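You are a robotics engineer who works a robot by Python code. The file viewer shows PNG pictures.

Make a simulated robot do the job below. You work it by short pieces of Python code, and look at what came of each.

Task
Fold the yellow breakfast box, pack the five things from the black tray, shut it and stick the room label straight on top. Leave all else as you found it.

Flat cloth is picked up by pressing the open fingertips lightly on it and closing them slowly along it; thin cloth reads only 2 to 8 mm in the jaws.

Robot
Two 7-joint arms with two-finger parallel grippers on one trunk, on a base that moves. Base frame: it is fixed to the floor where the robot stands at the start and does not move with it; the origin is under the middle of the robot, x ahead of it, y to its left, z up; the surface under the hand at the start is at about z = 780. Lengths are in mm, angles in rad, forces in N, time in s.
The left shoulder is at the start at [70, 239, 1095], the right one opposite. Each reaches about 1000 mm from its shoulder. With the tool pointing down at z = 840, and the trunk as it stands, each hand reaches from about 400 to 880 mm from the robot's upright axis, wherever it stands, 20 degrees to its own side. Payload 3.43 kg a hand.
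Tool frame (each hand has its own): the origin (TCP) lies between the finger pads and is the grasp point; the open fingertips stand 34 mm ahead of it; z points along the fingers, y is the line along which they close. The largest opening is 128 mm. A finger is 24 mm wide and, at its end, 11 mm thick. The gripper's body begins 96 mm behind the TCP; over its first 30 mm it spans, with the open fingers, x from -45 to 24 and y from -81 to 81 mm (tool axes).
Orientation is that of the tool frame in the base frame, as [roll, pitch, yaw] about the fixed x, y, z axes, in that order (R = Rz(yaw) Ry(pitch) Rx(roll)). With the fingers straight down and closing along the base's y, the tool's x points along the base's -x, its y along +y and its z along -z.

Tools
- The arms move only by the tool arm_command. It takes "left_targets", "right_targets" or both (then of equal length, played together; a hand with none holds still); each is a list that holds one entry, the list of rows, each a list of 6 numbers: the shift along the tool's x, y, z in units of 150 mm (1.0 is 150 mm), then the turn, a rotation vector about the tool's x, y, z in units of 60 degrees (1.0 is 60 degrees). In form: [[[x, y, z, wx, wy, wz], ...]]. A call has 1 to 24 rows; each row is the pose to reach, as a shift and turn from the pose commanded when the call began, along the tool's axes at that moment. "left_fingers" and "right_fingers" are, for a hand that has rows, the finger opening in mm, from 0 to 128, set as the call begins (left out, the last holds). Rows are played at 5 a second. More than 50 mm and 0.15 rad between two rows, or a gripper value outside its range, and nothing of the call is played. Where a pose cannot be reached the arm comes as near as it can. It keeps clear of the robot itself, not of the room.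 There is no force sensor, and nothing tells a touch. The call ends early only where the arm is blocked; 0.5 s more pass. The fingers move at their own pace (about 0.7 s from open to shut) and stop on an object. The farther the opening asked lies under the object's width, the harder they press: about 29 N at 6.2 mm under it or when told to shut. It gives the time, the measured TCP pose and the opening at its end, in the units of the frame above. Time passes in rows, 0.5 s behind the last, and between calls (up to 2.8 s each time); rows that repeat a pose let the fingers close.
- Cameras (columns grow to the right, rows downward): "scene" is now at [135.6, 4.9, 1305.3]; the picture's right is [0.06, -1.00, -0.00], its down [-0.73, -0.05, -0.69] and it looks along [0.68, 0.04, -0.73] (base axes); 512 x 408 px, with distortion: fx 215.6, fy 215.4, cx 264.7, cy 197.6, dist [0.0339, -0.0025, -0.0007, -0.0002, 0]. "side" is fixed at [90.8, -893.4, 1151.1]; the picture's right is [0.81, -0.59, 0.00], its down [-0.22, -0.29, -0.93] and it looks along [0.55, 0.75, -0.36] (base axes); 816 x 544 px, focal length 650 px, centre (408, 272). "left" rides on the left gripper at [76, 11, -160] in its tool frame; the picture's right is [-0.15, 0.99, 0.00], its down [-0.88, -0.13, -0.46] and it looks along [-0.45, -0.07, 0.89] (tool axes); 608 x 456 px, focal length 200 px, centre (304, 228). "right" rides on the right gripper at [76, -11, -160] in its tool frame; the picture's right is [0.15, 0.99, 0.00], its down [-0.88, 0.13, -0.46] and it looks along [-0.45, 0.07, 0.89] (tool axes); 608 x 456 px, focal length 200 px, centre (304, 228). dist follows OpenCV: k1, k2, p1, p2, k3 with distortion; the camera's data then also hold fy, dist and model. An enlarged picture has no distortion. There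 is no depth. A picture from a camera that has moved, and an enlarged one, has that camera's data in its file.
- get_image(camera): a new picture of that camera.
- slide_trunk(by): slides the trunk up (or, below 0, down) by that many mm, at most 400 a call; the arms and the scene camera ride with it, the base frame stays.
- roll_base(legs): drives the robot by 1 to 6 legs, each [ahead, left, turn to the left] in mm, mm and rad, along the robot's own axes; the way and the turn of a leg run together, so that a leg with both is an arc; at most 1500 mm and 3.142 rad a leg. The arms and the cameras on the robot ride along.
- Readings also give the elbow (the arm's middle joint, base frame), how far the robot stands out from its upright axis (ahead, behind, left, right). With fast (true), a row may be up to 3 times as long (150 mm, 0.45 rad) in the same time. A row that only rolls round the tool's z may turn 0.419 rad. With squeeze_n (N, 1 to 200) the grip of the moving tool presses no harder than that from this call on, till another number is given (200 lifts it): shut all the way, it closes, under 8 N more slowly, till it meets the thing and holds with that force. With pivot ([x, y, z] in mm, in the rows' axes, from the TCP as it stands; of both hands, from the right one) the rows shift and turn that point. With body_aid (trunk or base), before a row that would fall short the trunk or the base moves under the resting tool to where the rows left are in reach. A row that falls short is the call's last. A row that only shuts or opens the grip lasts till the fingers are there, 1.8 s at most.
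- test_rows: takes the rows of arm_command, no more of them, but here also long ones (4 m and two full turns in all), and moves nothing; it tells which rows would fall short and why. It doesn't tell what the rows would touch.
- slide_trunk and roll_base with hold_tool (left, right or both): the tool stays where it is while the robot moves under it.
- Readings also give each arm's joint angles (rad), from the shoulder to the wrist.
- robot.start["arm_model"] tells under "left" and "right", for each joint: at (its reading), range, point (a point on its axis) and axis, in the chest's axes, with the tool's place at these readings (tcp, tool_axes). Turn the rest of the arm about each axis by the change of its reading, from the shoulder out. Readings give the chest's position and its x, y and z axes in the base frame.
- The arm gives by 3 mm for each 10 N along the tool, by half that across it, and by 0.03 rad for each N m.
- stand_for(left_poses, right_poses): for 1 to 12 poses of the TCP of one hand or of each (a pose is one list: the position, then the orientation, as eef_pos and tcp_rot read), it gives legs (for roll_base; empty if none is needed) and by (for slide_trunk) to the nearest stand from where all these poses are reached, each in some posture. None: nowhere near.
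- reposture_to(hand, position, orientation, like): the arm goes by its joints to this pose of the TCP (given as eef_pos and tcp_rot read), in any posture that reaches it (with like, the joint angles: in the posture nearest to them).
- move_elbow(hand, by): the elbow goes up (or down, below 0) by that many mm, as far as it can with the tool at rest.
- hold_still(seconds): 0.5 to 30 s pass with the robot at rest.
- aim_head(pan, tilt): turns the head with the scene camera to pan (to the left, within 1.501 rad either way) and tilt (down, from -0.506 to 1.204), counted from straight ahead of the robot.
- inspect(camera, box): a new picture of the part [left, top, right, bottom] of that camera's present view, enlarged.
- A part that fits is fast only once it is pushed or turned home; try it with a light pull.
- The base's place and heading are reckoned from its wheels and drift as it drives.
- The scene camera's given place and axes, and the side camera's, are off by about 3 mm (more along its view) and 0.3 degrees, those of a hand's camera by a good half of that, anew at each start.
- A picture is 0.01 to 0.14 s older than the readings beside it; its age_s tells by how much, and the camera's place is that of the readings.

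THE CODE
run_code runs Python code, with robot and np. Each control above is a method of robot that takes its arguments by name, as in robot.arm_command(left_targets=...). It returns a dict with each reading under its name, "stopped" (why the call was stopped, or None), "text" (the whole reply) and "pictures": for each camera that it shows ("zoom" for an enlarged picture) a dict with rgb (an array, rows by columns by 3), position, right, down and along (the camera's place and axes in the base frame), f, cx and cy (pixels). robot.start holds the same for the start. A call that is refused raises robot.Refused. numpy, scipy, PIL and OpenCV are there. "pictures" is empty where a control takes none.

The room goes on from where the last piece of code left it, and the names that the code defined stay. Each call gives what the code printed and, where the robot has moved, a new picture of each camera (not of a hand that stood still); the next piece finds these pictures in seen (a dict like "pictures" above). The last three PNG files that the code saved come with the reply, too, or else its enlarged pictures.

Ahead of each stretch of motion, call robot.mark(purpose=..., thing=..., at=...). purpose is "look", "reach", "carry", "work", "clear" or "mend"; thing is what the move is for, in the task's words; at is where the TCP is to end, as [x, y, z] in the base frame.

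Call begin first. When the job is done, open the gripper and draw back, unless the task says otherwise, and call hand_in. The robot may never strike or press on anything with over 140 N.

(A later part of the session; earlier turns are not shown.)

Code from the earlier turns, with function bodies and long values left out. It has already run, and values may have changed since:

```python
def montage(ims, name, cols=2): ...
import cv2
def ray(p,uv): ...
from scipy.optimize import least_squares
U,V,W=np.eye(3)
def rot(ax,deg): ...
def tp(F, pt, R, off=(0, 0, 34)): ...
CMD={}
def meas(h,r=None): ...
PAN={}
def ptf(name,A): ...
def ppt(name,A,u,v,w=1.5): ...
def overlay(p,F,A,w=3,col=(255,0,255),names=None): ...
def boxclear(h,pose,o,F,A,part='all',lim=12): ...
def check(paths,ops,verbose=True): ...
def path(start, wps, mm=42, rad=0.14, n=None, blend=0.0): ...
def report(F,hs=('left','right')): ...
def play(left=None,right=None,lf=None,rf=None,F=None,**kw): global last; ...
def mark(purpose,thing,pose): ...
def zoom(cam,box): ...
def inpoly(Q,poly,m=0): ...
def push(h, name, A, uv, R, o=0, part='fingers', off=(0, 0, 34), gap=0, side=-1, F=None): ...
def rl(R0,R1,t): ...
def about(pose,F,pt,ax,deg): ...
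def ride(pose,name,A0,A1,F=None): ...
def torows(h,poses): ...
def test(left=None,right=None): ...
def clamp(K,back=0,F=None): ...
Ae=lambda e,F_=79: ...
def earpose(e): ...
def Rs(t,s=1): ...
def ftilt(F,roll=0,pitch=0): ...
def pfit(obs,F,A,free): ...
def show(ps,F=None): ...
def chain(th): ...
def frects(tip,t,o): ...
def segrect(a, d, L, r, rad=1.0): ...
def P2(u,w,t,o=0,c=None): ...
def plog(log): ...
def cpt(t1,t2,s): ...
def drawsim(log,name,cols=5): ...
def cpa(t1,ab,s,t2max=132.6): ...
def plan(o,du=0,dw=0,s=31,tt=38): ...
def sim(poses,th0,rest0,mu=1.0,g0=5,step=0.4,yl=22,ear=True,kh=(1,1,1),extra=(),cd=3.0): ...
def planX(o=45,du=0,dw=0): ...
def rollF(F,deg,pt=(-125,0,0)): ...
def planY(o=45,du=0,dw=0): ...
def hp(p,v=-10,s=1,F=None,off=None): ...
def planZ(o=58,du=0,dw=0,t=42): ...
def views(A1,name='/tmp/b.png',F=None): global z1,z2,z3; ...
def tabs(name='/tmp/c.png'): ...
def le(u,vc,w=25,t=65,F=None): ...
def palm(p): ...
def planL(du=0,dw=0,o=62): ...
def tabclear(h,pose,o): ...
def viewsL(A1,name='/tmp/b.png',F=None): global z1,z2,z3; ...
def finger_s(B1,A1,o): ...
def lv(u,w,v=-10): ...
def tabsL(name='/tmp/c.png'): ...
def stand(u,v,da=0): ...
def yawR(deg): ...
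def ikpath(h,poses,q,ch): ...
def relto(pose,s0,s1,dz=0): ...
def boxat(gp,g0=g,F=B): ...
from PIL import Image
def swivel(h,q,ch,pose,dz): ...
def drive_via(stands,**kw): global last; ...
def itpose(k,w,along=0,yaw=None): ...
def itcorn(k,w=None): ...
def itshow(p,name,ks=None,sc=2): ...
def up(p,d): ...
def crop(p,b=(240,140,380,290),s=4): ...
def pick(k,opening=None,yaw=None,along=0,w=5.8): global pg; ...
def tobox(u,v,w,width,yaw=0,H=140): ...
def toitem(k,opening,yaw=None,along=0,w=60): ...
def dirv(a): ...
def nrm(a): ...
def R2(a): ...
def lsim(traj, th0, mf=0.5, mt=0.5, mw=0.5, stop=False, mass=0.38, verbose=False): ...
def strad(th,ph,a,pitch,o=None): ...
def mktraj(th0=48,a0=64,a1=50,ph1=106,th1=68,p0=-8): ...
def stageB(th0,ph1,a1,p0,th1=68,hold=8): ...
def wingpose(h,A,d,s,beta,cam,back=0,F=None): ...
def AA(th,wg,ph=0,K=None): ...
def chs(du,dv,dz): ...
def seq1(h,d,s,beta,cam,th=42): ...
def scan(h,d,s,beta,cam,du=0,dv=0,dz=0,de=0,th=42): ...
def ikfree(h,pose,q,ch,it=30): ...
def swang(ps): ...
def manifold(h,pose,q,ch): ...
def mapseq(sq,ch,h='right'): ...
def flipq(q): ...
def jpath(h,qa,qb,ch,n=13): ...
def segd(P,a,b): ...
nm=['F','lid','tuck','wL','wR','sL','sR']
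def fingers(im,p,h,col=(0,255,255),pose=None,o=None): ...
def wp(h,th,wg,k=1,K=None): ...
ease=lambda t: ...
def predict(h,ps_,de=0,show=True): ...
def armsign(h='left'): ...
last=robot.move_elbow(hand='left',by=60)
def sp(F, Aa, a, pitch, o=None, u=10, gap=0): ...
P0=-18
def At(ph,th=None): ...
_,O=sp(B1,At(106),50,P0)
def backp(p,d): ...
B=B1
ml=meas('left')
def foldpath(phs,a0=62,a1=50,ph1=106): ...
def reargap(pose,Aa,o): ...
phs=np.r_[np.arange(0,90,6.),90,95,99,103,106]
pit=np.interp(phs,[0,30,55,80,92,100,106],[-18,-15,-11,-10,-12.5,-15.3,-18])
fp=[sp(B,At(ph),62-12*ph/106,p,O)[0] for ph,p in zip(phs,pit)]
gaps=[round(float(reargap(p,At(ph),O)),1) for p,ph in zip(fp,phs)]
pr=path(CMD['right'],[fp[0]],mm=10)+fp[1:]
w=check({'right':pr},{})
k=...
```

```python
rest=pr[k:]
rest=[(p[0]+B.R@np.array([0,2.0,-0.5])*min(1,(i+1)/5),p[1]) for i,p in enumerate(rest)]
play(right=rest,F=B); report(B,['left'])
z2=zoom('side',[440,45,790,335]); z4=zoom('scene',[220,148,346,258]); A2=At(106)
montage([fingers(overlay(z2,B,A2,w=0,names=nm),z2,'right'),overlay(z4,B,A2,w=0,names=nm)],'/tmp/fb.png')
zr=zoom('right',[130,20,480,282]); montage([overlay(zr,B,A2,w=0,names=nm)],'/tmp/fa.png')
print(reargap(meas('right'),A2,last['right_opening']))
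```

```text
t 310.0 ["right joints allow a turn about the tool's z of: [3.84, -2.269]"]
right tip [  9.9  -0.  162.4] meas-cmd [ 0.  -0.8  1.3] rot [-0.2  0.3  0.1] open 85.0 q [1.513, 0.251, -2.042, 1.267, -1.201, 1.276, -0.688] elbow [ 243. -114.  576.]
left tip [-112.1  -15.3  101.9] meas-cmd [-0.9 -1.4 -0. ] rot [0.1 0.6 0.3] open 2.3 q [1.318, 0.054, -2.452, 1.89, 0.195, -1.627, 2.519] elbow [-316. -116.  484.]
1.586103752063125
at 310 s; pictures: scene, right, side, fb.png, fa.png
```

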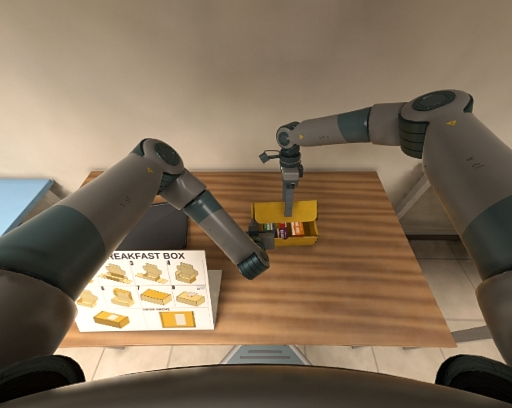

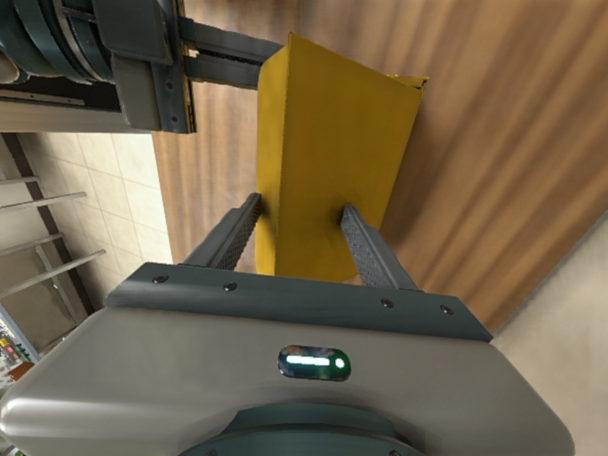

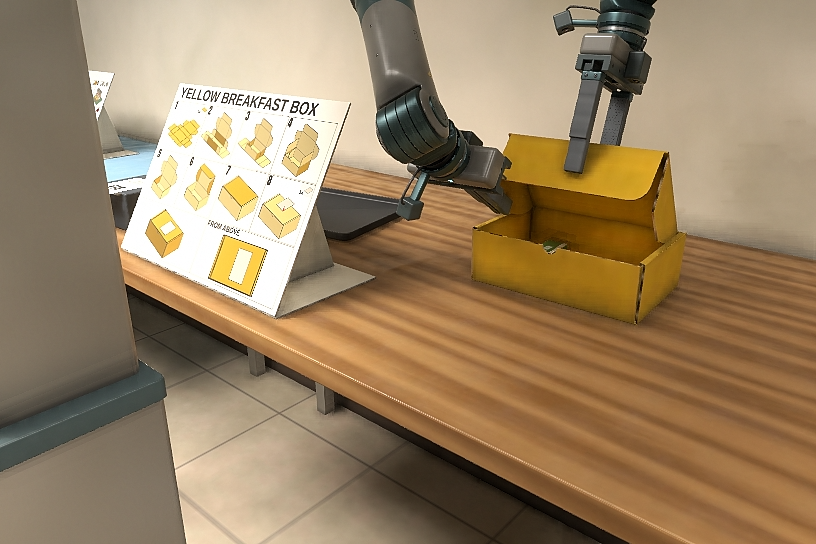

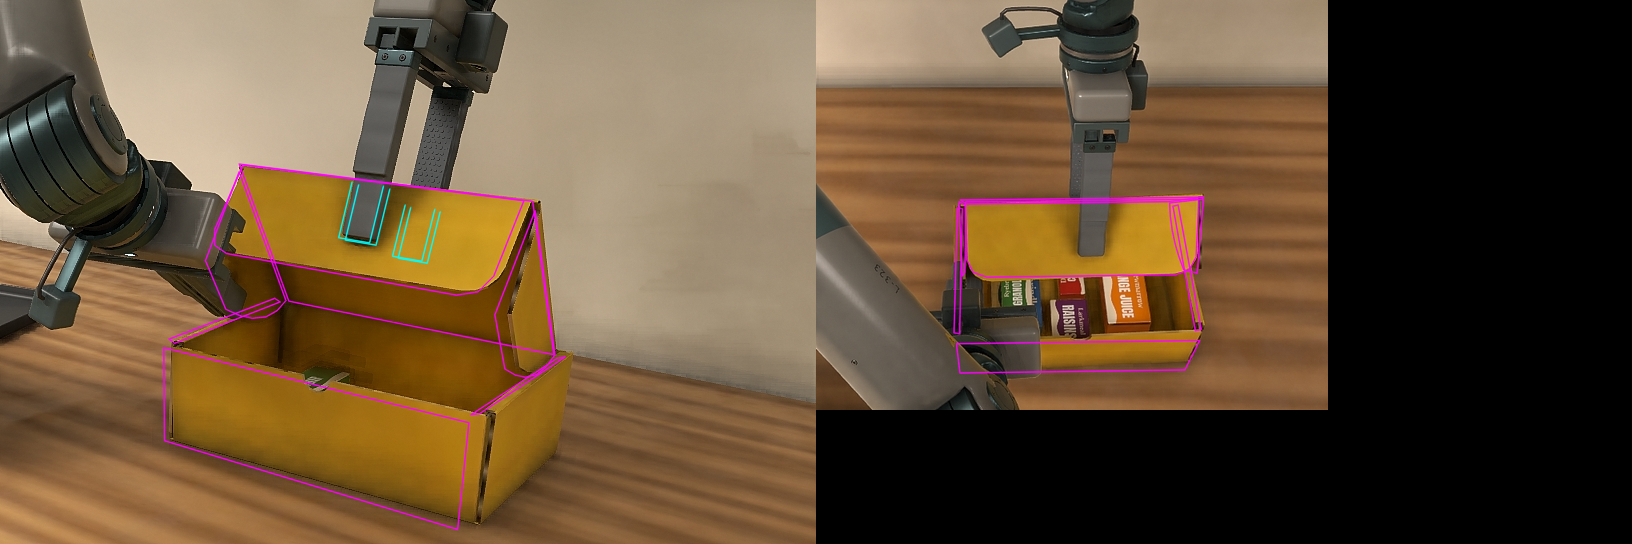

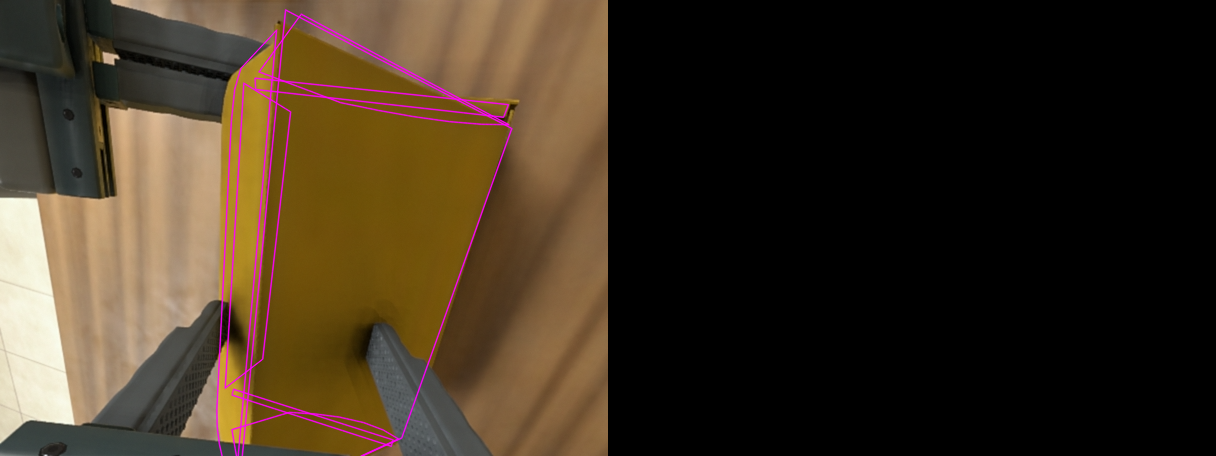

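```python
zS=zoom('side',[455,120,695,330]); zC=zoom('scene',[240,185,330,257]); zR=zoom('right',[200,20,460,290])
def big(p,n,s=2): Image.fromarray(cv2.resize(p['rgb'],None,fx=s,fy=s,interpolation=cv2.INTER_CUBIC)).save(f'/tmp/{n}.png')
big(zS,'fa'); big(zC,'fb'); big(zR,'fc')
```

```text
at 310 s; pictures: fa.png, fb.png, fc.png
```

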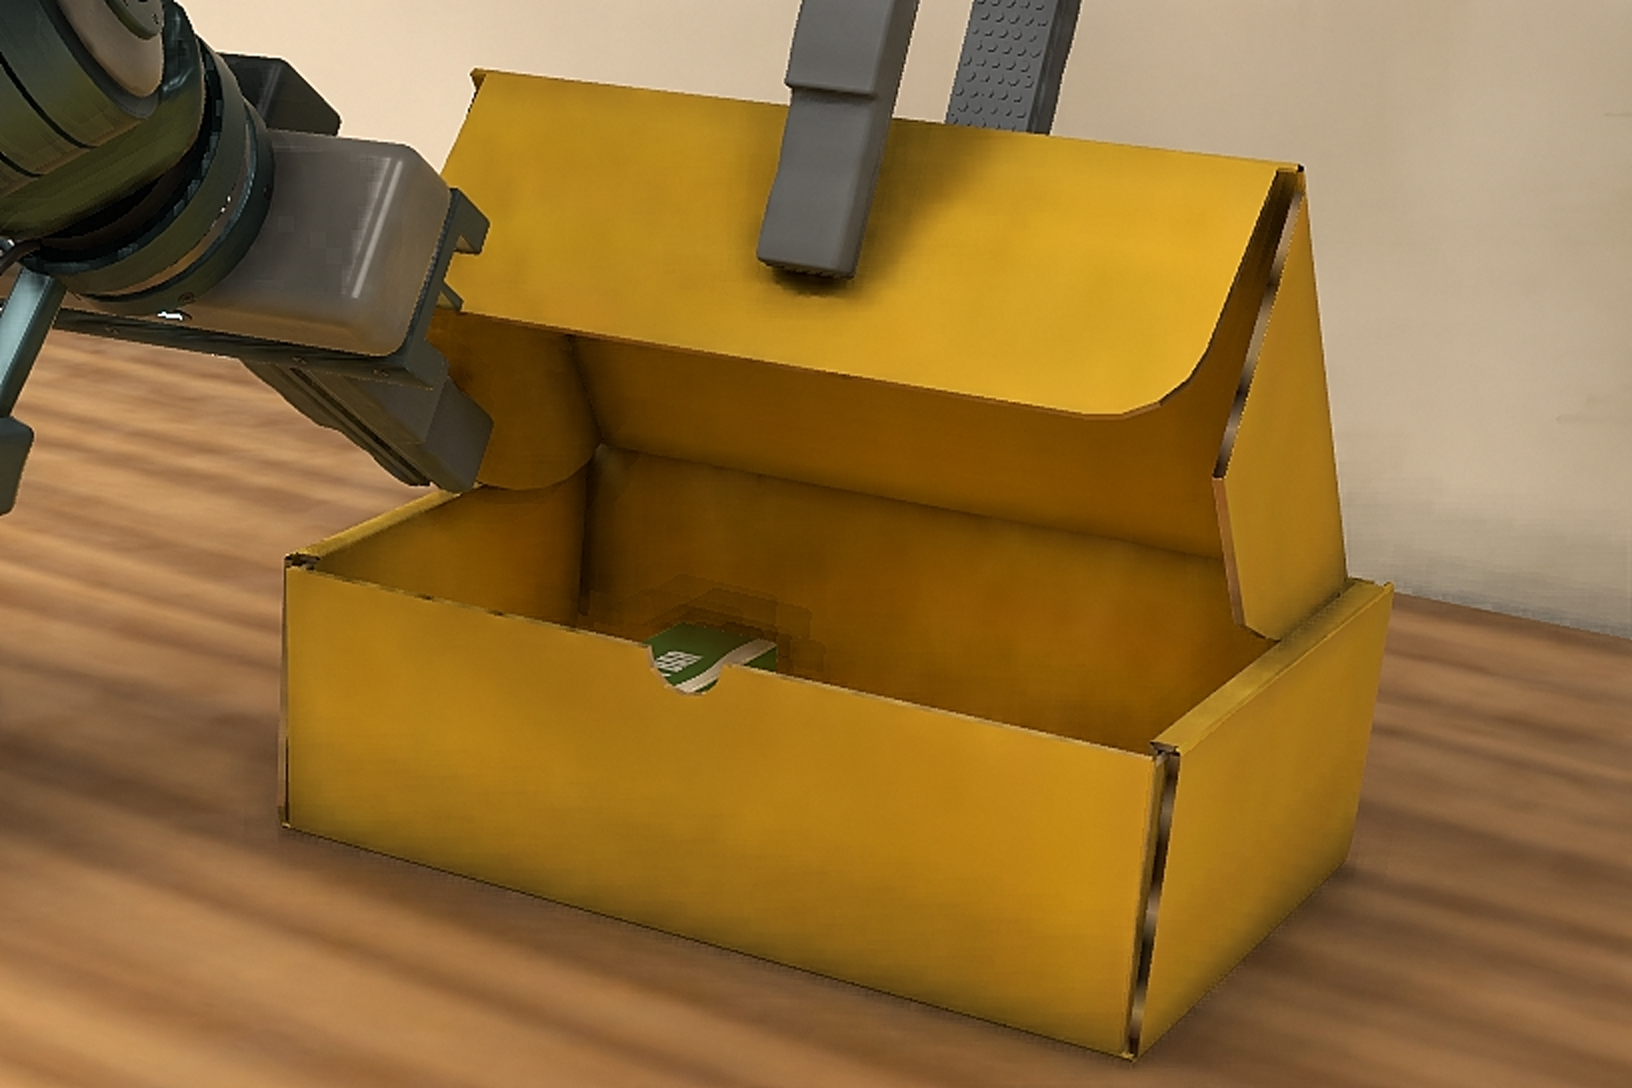

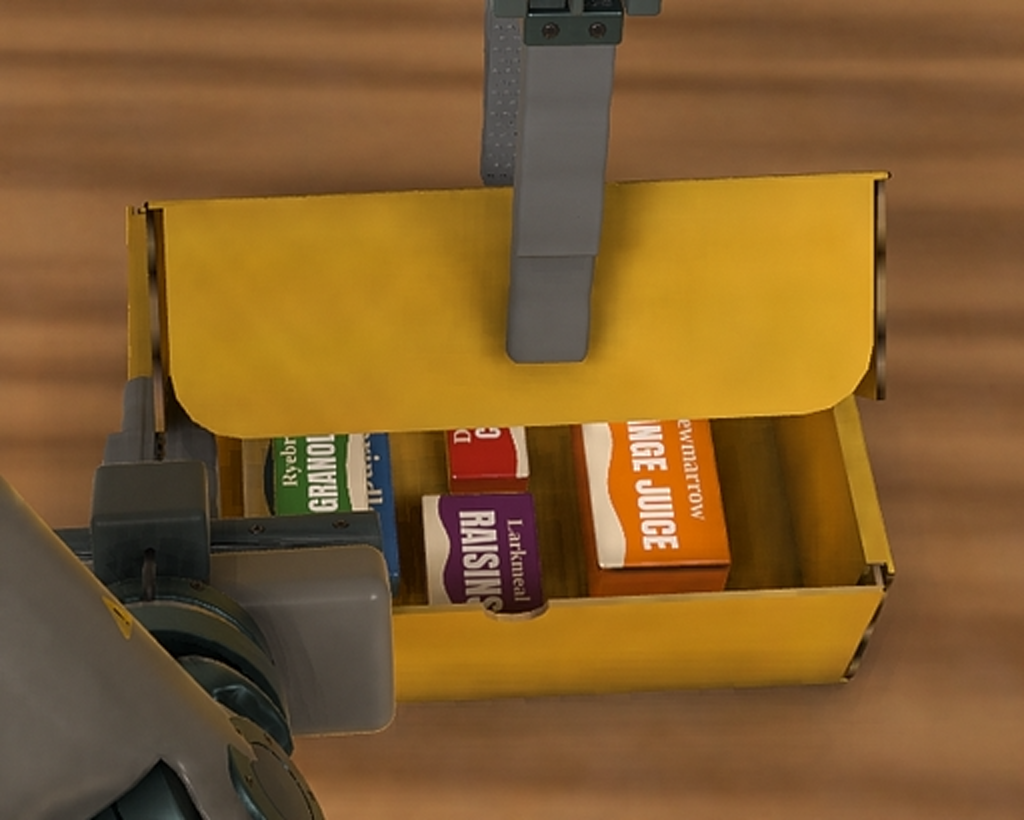

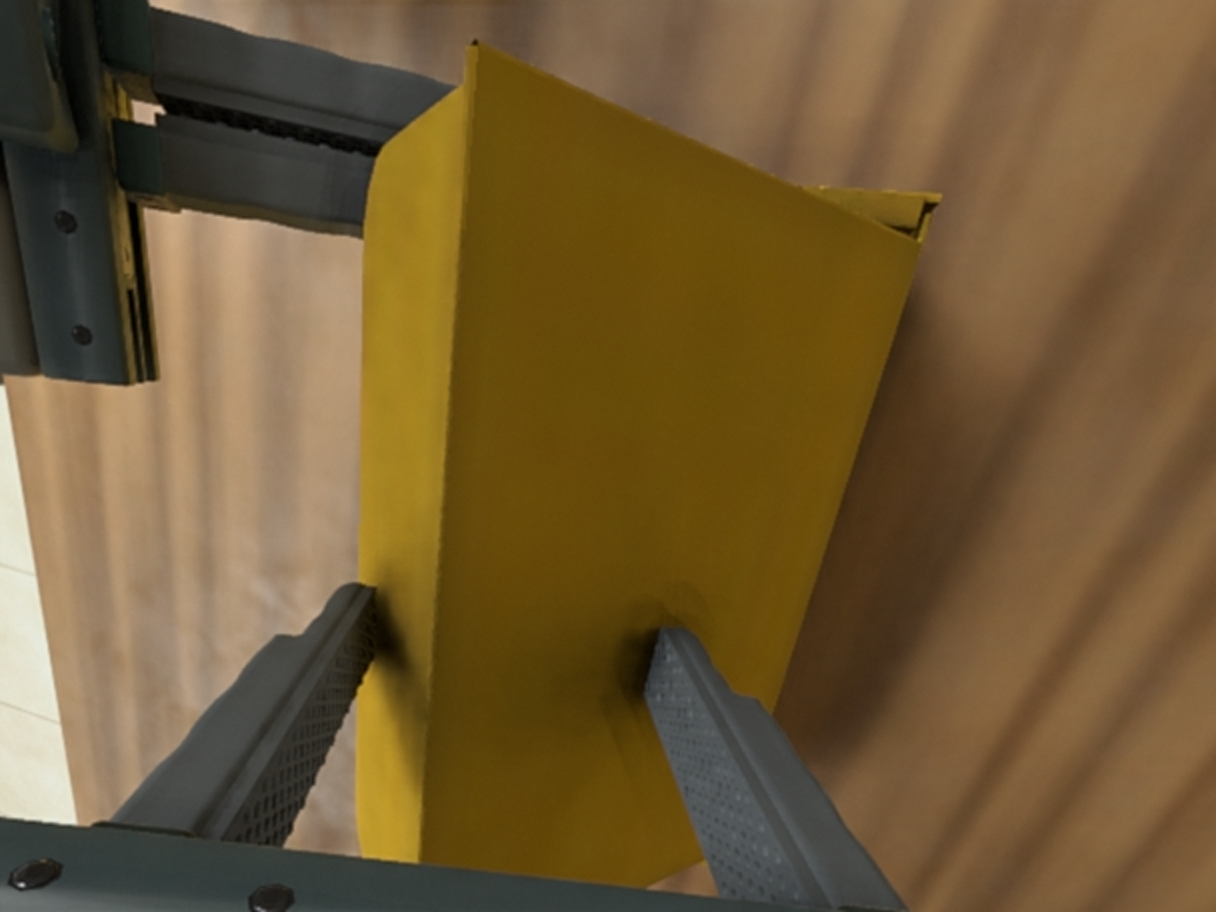

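```python
def gfit(obs,F,A,free,sig={'side':3.,'scene':3.,'right':1.2,'left':1.2},prior={},verbose=True):
    # obs: (cam name, picture, panel, local point or (point, point) of a line, pixel)
    cams=sorted({o[0] for o in obs}); n=len(free)
    def make(x):
        d=dict(zip(free,x)); F2=F.shift(d.get('u',0),d.get('v',0),d.get('a',0)); F2.O[2]+=d.get('z',0); A2=dict(A)
        for k in d:
            if k in PAN: A2[k]=A.get(k,0)+d[k]
        return F2,A2
    def res(x):
        F2,A2=make(x[:n]); out=[]
        for c,p,nme,l,q in obs:
            off=x[n+3*cams.index(c):][:3]; o,dr=ray(p,q); o=o+off
            if np.ndim(l)==1:
                X=F2.p(ppt(nme,A2,*l))-o; e=X-dr*(X@dr); out+=[e@p['right'],e@p['down']]
            else:
                a=F2.p(ppt(nme,A2,*l[0])); b=F2.p(ppt(nme,A2,*l[1])); m=np.cross(b-a,dr); out.append((a-o)@m/np.linalg.norm(m))
        return np.r_[np.array(out)/0.6,[x[i]/prior.get(k,30) for i,k in enumerate(free)],[x[n+3*i+j]/sig[c] for i,c in enumerate(cams) for j in range(3)]]
    s=least_squares(res,np.zeros(n+3*len(cams)),loss='soft_l1',f_scale=2); F2,A2=make(s.x[:n]); r=res(s.x)[:-len(s.x)]*0.6
    if verbose: print({k:round(float(A2[k] if k in PAN else v),1) for k,v in zip(free,s.x)},'rms',r.std().round(2),'max',np.abs(r).max().round(1),{c:(F.R.T@s.x[n+3*i:][:3]).round(1).tolist() for i,c in enumerate(cams)})
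    return F2,A2
LH=116;FH=124.5
Ltip=((-90,398,0),(90,398,0)); Lfront=((-90,323,0),(90,323,0)); Lhinge=((-90,163,0),(90,163,0)); Ftop=((-90,-162,0),(90,-162,0)); Fbot=((-90,-82,0),(90,-82,0))
def ob(c,p,lst,s=2): return [(c,p,n,np.array(l,float),np.array(q)/s) for n,l,q in lst]
obs=ob('side',zS,[('lid',(-LH,323,0),(476,69)),('lid',(LH,323,0),(1301,164)),('lid',(LH,163,0),(1347,578)),('tuck',Ltip,(480,314)),('tuck',Ltip,(1075,411)),
 ('F',(-FH,-162,0),(288,569)),('F',(FH,-162,0),(1155,759)),('F',(-FH,-82,0),(289,824)),('F',(FH,-82,0),(1124,1052)),('wR',(187,290,0),(1224,480)),('wR',(187,233,0),(1244,624))])
obs+=ob('scene',zC,[('lid',(-LH,323,0),(146,203)),('lid',(LH,323,0),(889,172)),('tuck',Ltip,(240,438)),('tuck',Ltip,(790,416)),('F',Ftop,(400,615)),('F',(FH,-162,0),(883,590)),('F',Fbot,(400,701)),('F',(FH,-82,0),(843,683))])
obs+=ob('right',zR,[('lid',(-LH,323,0),(477,41)),('lid',(-LH,163,0),(921,243)),('lid',Lfront,(421,850)),('lid',Lhinge,(780,695)),('tuck',Ltip,(363,250)),('tuck',Ltip,(357,800))])
B2,A2=gfit(obs,B,At(104),('u','v','a','K','lid','tuck','F','wR'))
def state(F,Aa):
    H=ppt('lid',Aa,0,163); T=ppt('tuck',Aa,0,398,0); Ft=ppt('F',Aa,0,-162,3); R=np.linalg.norm(T-H)
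    print('theta',round(Aa['K']+Aa['lid']-90,1),'phi',round(Aa['tuck'],1),'hinge',H[1:].round(1),'tip',T[1:].round(1),'R',R.round(1),'wall top inner',Ft[1:].round(1),'margin',(H[1]-Ft[1]-R).round(1))
    P,Rr=meas('right'); o=last['right_opening']
    for nme,sg in (('tuck',-1),('lid',1)):
        Rn,tn=ptf(nme,Aa); print(nme,[(Rn.T@(F.inv(P+Rr@[x,sg*o/2,34])-tn)-[0,323 if sg<0 else 163,0]).round(1).tolist() for x in (-12,12)])
state(B2,A2)
```

```text
{'u': 1.7, 'v': 8.2, 'a': 2.2, 'K': 92.0, 'lid': 33.9, 'tuck': 102.6, 'F': 85.8, 'wR': 87.2} rms 0.45 max 1.1 {'right': [-0.8, 0.6, 0.5], 'scene': [2.1, 1.4, 1.4], 'side': [2.7, -6.9, 0.7]}
theta 35.9 phi 102.6 hinge [79.1 82.4] tip [-65.5 156.8] R 162.7 wall top inner [-86.4  81.4] margin 2.8
tuck [[18.5, 50.2, -0.3], [-5.5, 49.6, 0.3]]
lid [[21.3, 82.0, 1.1], [-2.7, 81.6, 0.4]]
at 310 s; pictures: none, as the robot has not moved
```

```python
dl=B2.ang-B.ang; B=B2
r0=CMD['right']; tipm=r0[0]+34*r0[1][:,2]
r1=about(r0,B,B.inv(tipm),W,np.degrees(dl)); r1=(r1[0]+r1[1][:,1]*2.5+r1[1][:,2]*1.0,r1[1])
play(right=path(r0,[r1],n=3),rf=77,F=B); report(B,['left'])
zS=zoom('side',[455,120,695,330]); big(zS,'fa')
l0=CMD['left']; pl=[l0,l0]+path(l0,[(backp(l0,25),12),(backp(l0,120),30)],blend=0.5)
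check({'left':pl},{'left':24}); predict('left',pl[::2]); print([boxclear('left',p,24,B,dict(A2,tuck=109,wL=88),lim=9) for p in pl])
```

```text
t 311.1 ["right joints allow a turn about the tool's z of: [3.84, -2.269]"]
right tip [  8.8  -6.2 161.4] meas-cmd [ 0.9 -0.6  2. ] rot [ 0.   0.2 -0.4] open 77.6 q [1.51, 0.244, -2.042, 1.253, -1.206, 1.283, -0.719] elbow [ 234. -131.  575.]
left tip [-114.6  -19.7  101.9] meas-cmd [-0.9 -1.9  0.1] rot [0.  0.6 0.2] open 2.3 q [1.318, 0.056, -2.454, 1.892, 0.194, -1.623, 2.519] elbow [-322. -112.  484.]
check 8 rows {'hh': 62.8, 'arm': 165.7, 'sign': 42.1, 'ik': 0.1} {'left': array([ 1.31,  0.01, -2.41,  2.21,  0.25, -1.96,  2.57]), 'right': array([ 1.5 ,  0.23, -2.04,  1.22, -1.2 ,  1.29, -0.74])}
left 0 [(0, 42, 483), (0, 44, 484), (0, 53, 486), (0, 72, 485)] [ 1.32  0.03 -2.42  2.14  0.23 -1.88  2.56]
[{'tuck': 4.8, 'wL': 6.3, 'oL': 6.2, 'sL': 6.2}, {'tuck': 4.8, 'wL': 6.3, 'oL': 6.2, 'sL': 6.2}, {'tuck': 5.1, 'wL': 6.5}, {'tuck': 4.9, 'wL': 6.8}, {'tuck': 4.8, 'wL': 7.3}, {'tuck': 8.3}, {}, {}]
at 311 s; pictures: scene, right, side, fa.png
```

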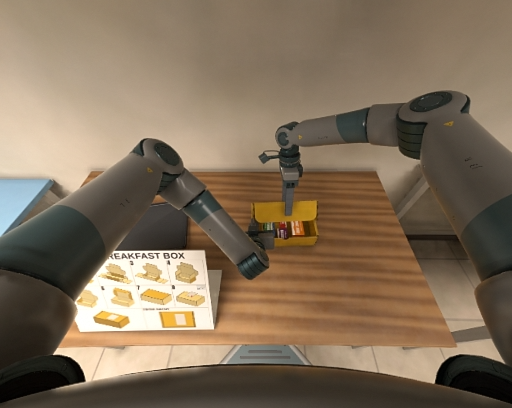

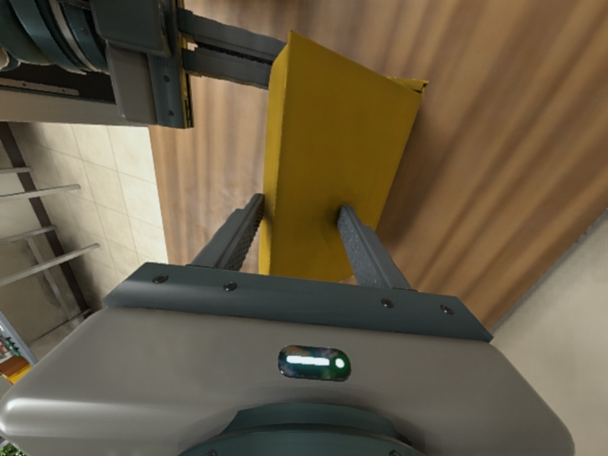

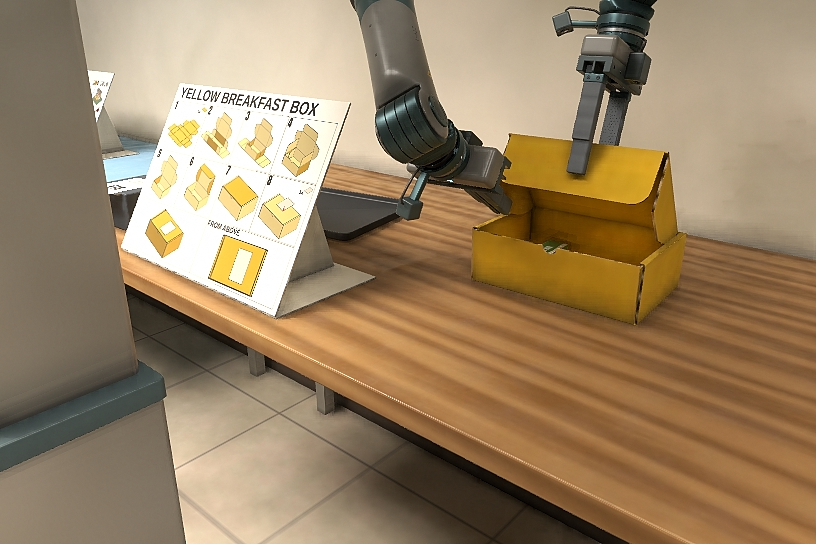

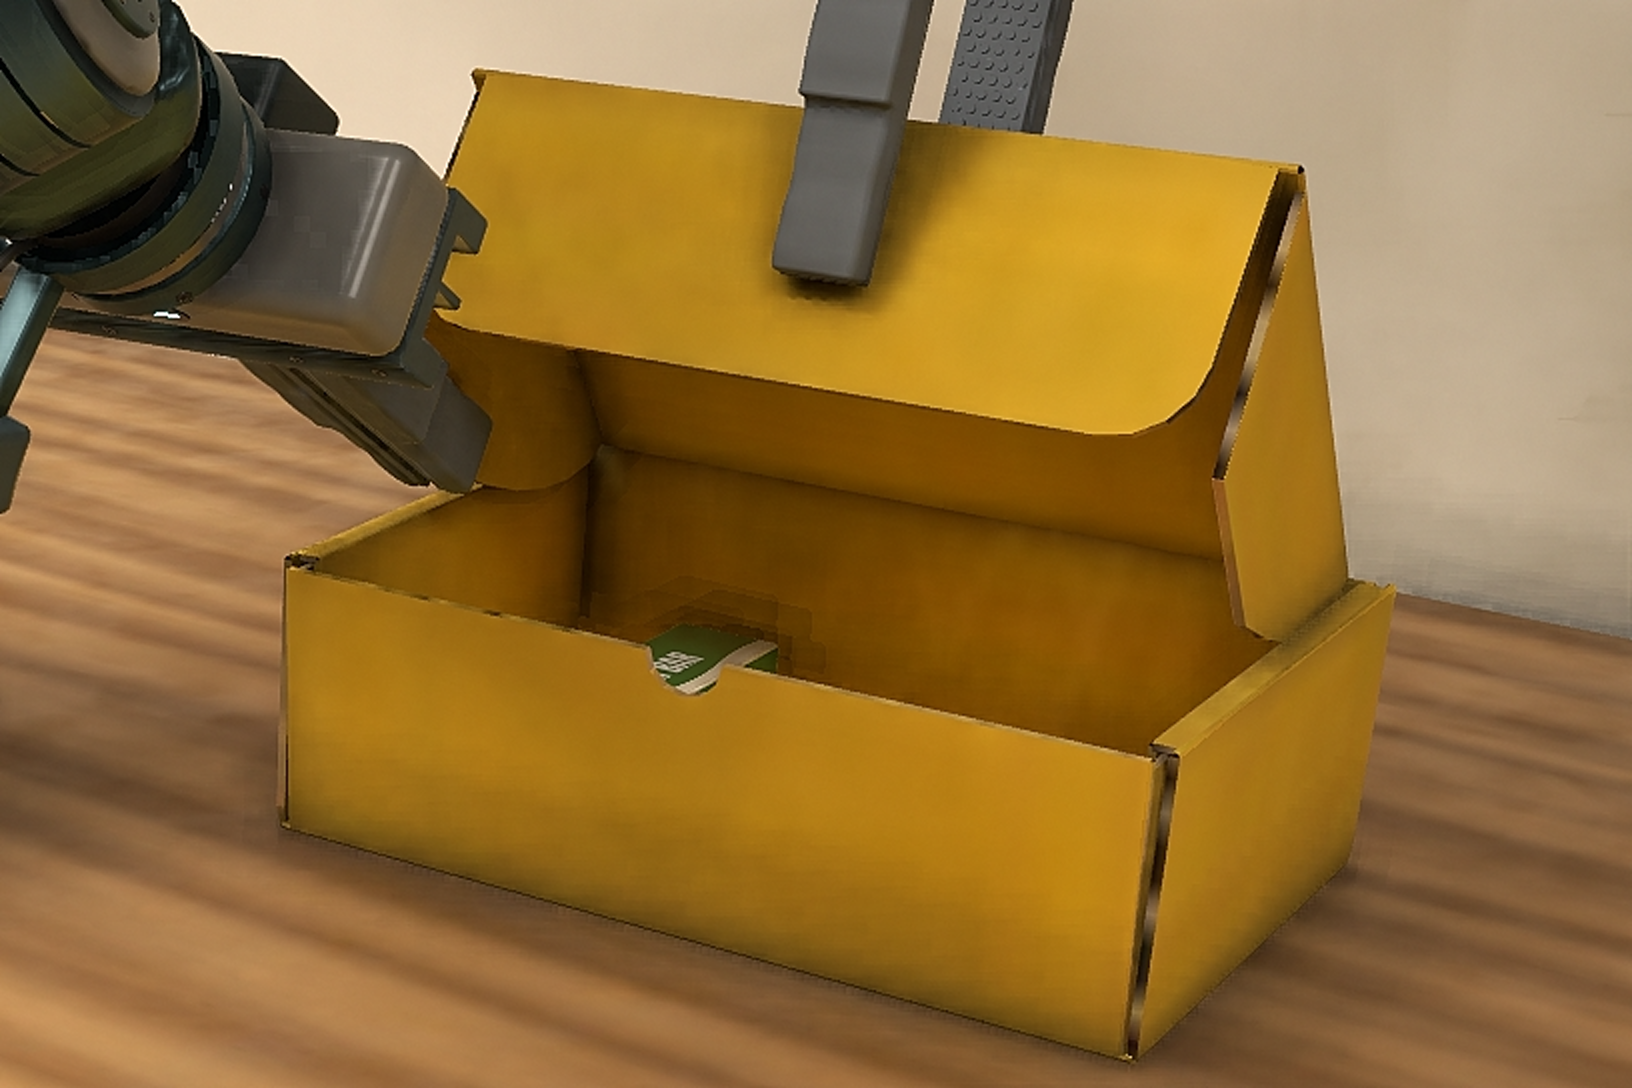

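```python
l0=CMD['left']; b1=backp(l0,25); b2=backp(l0,72); b2=(b2[0]+b2[1][:,0]*4,b2[1])
b3=tp(B,(-135,-125,185),rot(U,-14)@B.R.T@l0[1])
pl=[l0,l0]+path(l0,[(b1,12),(b2,24),(b3,30)],blend=0.5)
w=check({'left':pl},{'left':22}); predict('left',pl[::2]); print([boxclear('left',p,22,B,dict(A2,tuck=108,wL=88),lim=9) for p in pl])
mark('clear','yellow breakfast box (lid wing)',b3)
play(left=pl,lf=22,F=B); report(B,['right']); print('sign',armsign())
zS=zoom('side',[455,120,695,330]); zC=zoom('scene',[240,185,330,257]); zR=zoom('right',[200,20,460,290])
big(zS,'fa'); big(zC,'fb'); big(zR,'fc')
```

```text
check 9 rows {'hh': 62.8, 'arm': 165.7, 'sign': 38.9, 'ik': 0.1} {'left': array([ 1.44,  0.14, -2.29,  2.33,  0.44, -1.74,  2.5 ]), 'right': array([ 1.5 ,  0.23, -2.04,  1.22, -1.2 ,  1.29, -0.74])}
left 0 [(0, 42, 483), (0, 44, 484), (0, 52, 485), (0, 74, 494), (0, 121, 536)] [ 1.44  0.14 -2.29  2.33  0.44 -1.73  2.5 ]
[{'tuck': 5.2, 'wL': 5.3, 'oL': 6.3, 'sL': 6.3}, {'tuck': 5.2, 'wL': 5.3, 'oL': 6.3, 'sL': 6.3}, {'tuck': 4.9, 'wL': 5.5}, {'tuck': 4.9, 'wL': 5.8}, {'tuck': 6.3, 'wL': 6.2}, {'tuck': 7.9}, {}, {}, {}]
t 314.5 ["left joints allow a turn about the tool's z of: [5.76, -2.618]"]
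left tip [-135.5 -125.2  188. ] meas-cmd [-0.3 -0.3  2.9] rot [0.2 0.2 0.2] open 22.4 q [1.3, 0.239, -2.136, 2.34, 0.37, -1.843, 2.313] elbow [-396. -114.  482.]
right tip [  8.6  -6.1 161.4] meas-cmd [ 0.7 -0.4  2. ] rot [ 0.   0.2 -0.3] open 77.6 q [1.51, 0.243, -2.04, 1.25, -1.204, 1.285, -0.723] elbow [ 235. -131.  572.]
sign 107
at 314 s; pictures: scene, left, side, fa.png, fb.png, fc.png
```

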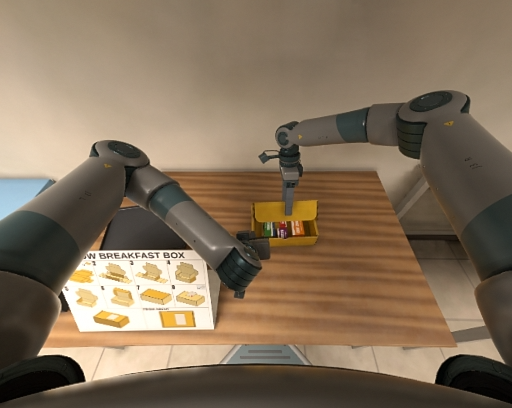

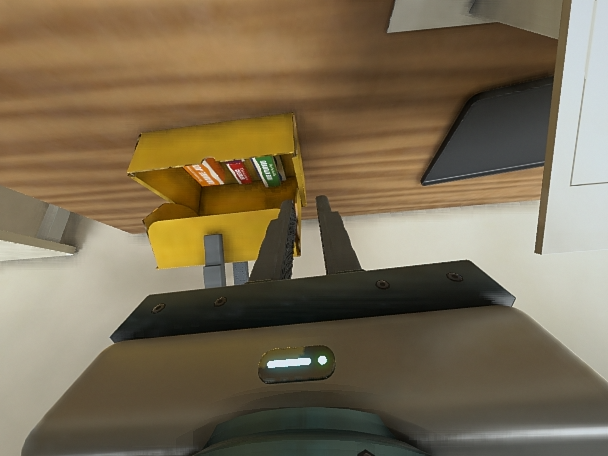

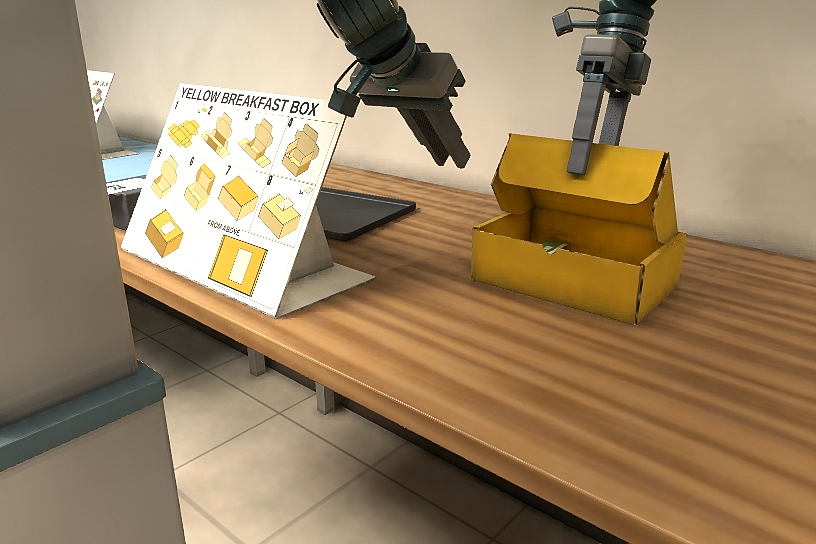

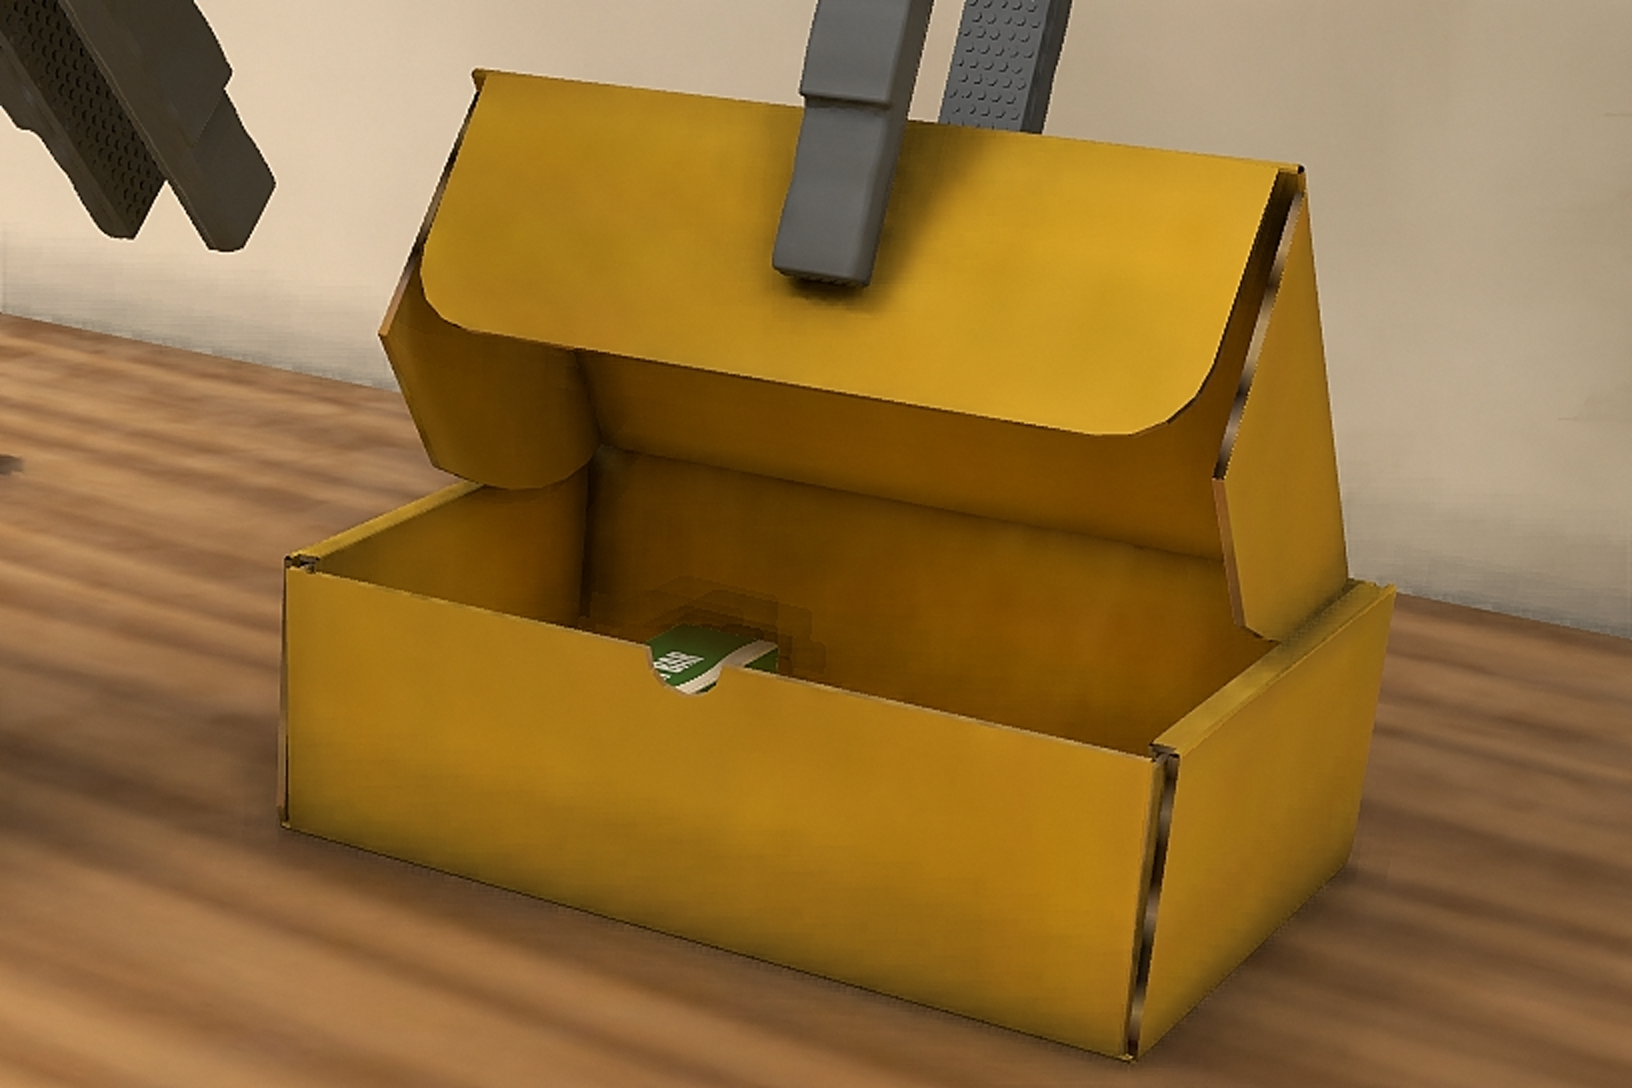

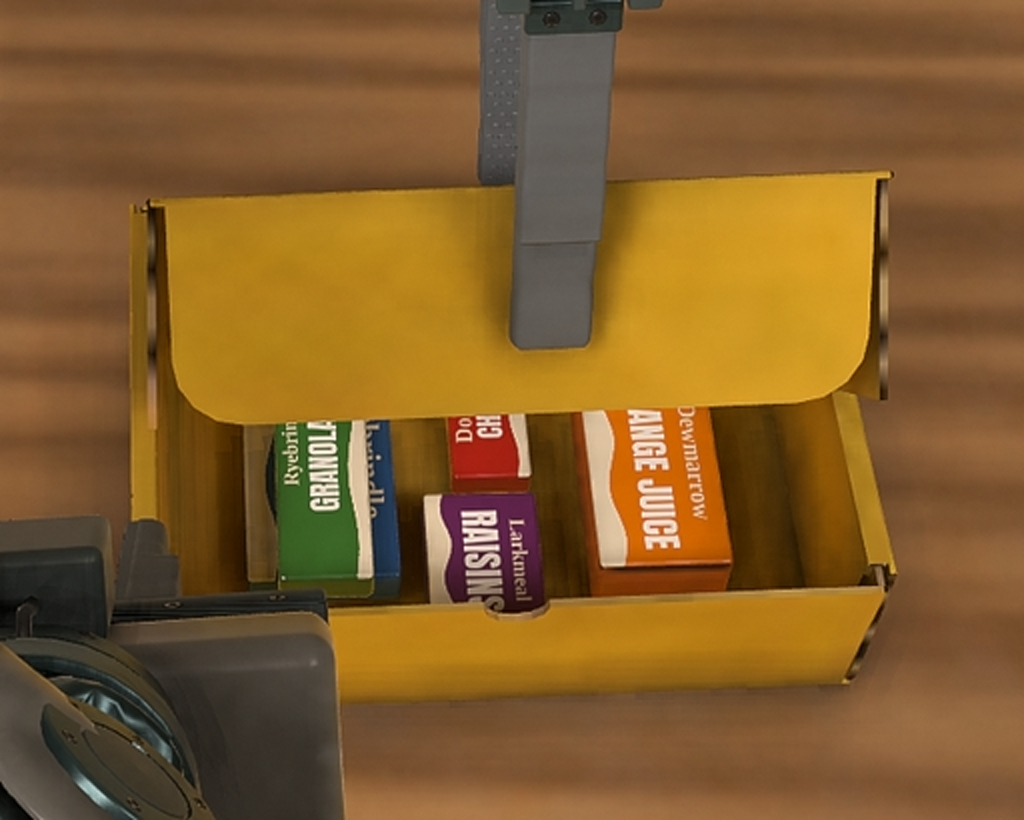

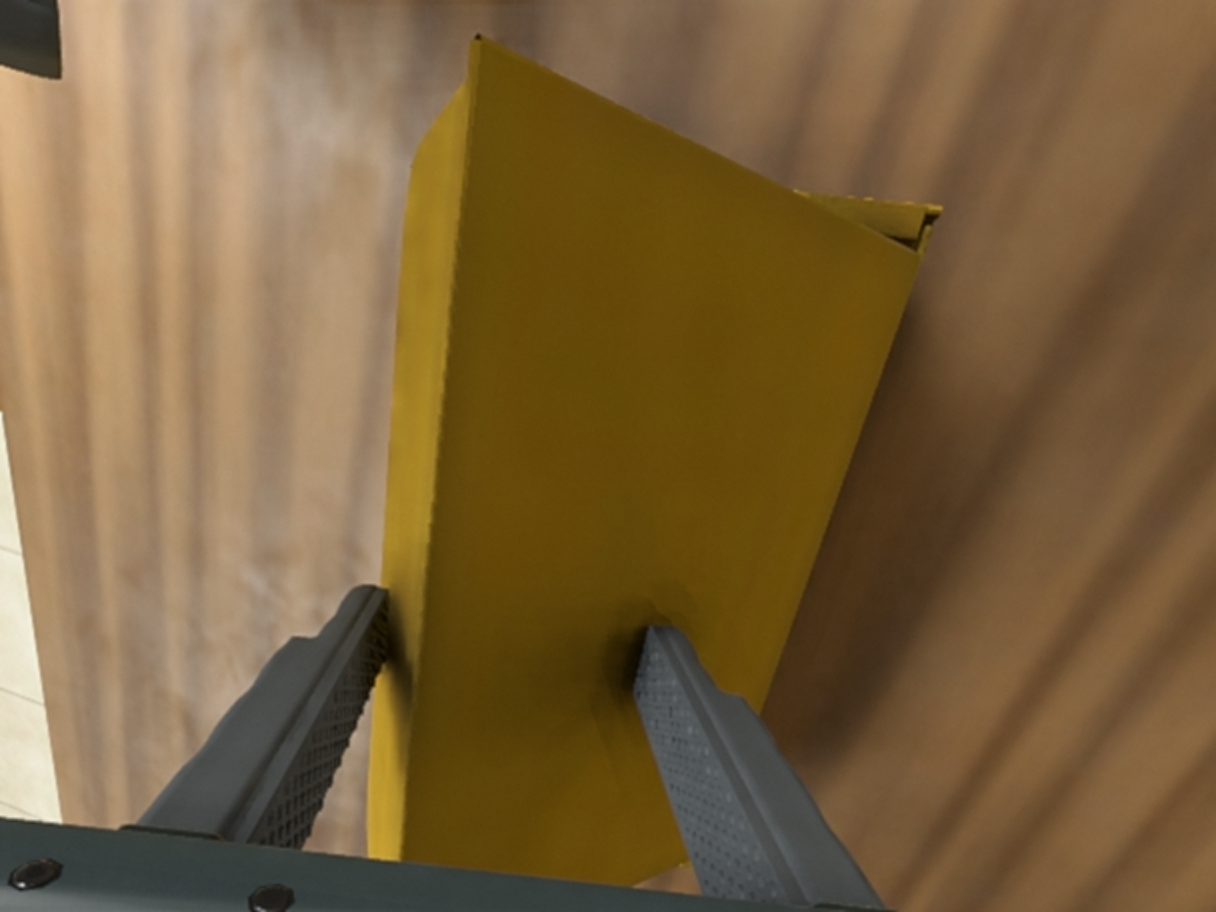

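```python
obs=ob('side',zS,[('lid',(-LH,323,0),(477,69)),('lid',(LH,323,0),(1302,165)),('lid',(LH,163,0),(1348,579)),('tuck',Ltip,(480,332)),('tuck',Ltip,(1095,434)),
 ('F',(-FH,-162,0),(288,569)),('F',(FH,-162,0),(1155,760)),('F',(-FH,-82,0),(289,824)),('F',(FH,-82,0),(1124,1053)),('wR',(187,290,0),(1224,480)),('wR',(187,233,0),(1244,624)),('wL',(-187,290,3),(388,335))])
obs+=ob('scene',zC,[('lid',(-LH,323,0),(149,201)),('lid',(LH,323,0),(891,171)),('tuck',Ltip,(245,423)),('tuck',Ltip,(790,404)),('F',Ftop,(400,615)),('F',(FH,-162,0),(884,590)),('F',Fbot,(400,701)),('F',(FH,-82,0),(845,684))])
obs+=ob('right',zR,[('lid',(-LH,323,0),(480,36)),('lid',(-LH,163,0),(920,254)),('lid',Lfront,(402,850)),('lid',Lhinge,(768,695)),('tuck',Ltip,(403,250)),('tuck',Ltip,(368,800))])
B,A2=gfit(obs,B,dict(A2,tuck=108),('u','v','a','K','lid','tuck','F','wR','wL')); state(B,A2)
def lidto(th): return dict(A2,lid=th+90-A2['K'])
r0=CMD['right']; th0=A2['K']+A2['lid']-90
for t in (55,58,61,64,66,68):
    Aa=lidto(t); p=ride(meas('right'),'lid',A2,Aa,B); print(t,ppt('tuck',Aa,0,398,0)[1:].round(1),boxclear('right',p,77.6,B,Aa,lim=14))
pr=[ride(r0,'lid',A2,lidto(t),B) for t in np.linspace(th0,56,8)[1:]]
check({'right':pr},{})
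mark('work','yellow breakfast box (shut the lid)',pr[-1])
play(right=pr,F=B)
zS=zoom('side',[455,120,695,330]); zC=zoom('scene',[240,185,330,257]); zR=zoom('right',[200,20,460,290]); A3=lidto(56)
montage([overlay(zS,B,A3,w=0,names=nm),overlay(zC,B,A3,w=0,names=nm)],'/tmp/fb.png'); big(zR,'fc'); big(zS,'fa')
```

```text
{'u': 0.7, 'v': -1.1, 'a': -0.2, 'K': 91.7, 'lid': 34.3, 'tuck': 111.1, 'F': 85.9, 'wR': 87.4, 'wL': 87.3} rms 0.53 max 1.2 {'right': [-0.8, 0.7, 0.2], 'scene': [2.3, 0.8, 1.8], 'side': [2.7, -7.4, 0.7]}
theta 36.0 phi 111.1 hinge [79.6 82.5] tip [-56.4 149.8] R 151.8 wall top inner [-86.3  81.4] margin 14.1
tuck [[19.9, 47.3, -0.5], [-4.1, 47.2, -0.5]]
lid [[19.9, 82.1, 0.7], [-4.1, 82.1, 0.6]]
55 [-70.9 101.8] {'lid': -0.7, 'tuck': 0.5}
58 [-71.7  93.9] {'lid': -0.7, 'tuck': 0.5}
61 [-72.1  86. ] {'lid': -0.7, 'tuck': 0.5}
64 [-72.1  78. ] {'lid': -0.7, 'tuck': 0.5}
66 [-71.9  72.7] {'lid': -0.7, 'tuck': 0.5}
68 [-71.4  67.4] {'F': 11.0, 'lid': -0.7, 'tuck': 0.5}
check 7 rows {'hh': 80.8, 'arm': 127.4, 'sign': 38.9, 'ik': 0.0} {'left': array([ 1.3 ,  0.24, -2.14,  2.32,  0.37, -1.82,  2.3 ]), 'right': array([ 1.57,  0.31, -2.2 ,  1.66, -1.68,  0.94, -0.23])}
t 316.5 ["right joints allow a turn about the tool's z of: [3.316, -2.793]"]
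right tip [  8.2 -24.2 127.3] meas-cmd [0.9 1.4 1.4] rot [0.3 0.1 0. ] open 78.0 q [1.583, 0.316, -2.196, 1.686, -1.691, 0.942, -0.206] elbow [ 265. -135.  598.]
at 316 s; pictures: scene, right, side, fb.png, fc.png, fa.png
```

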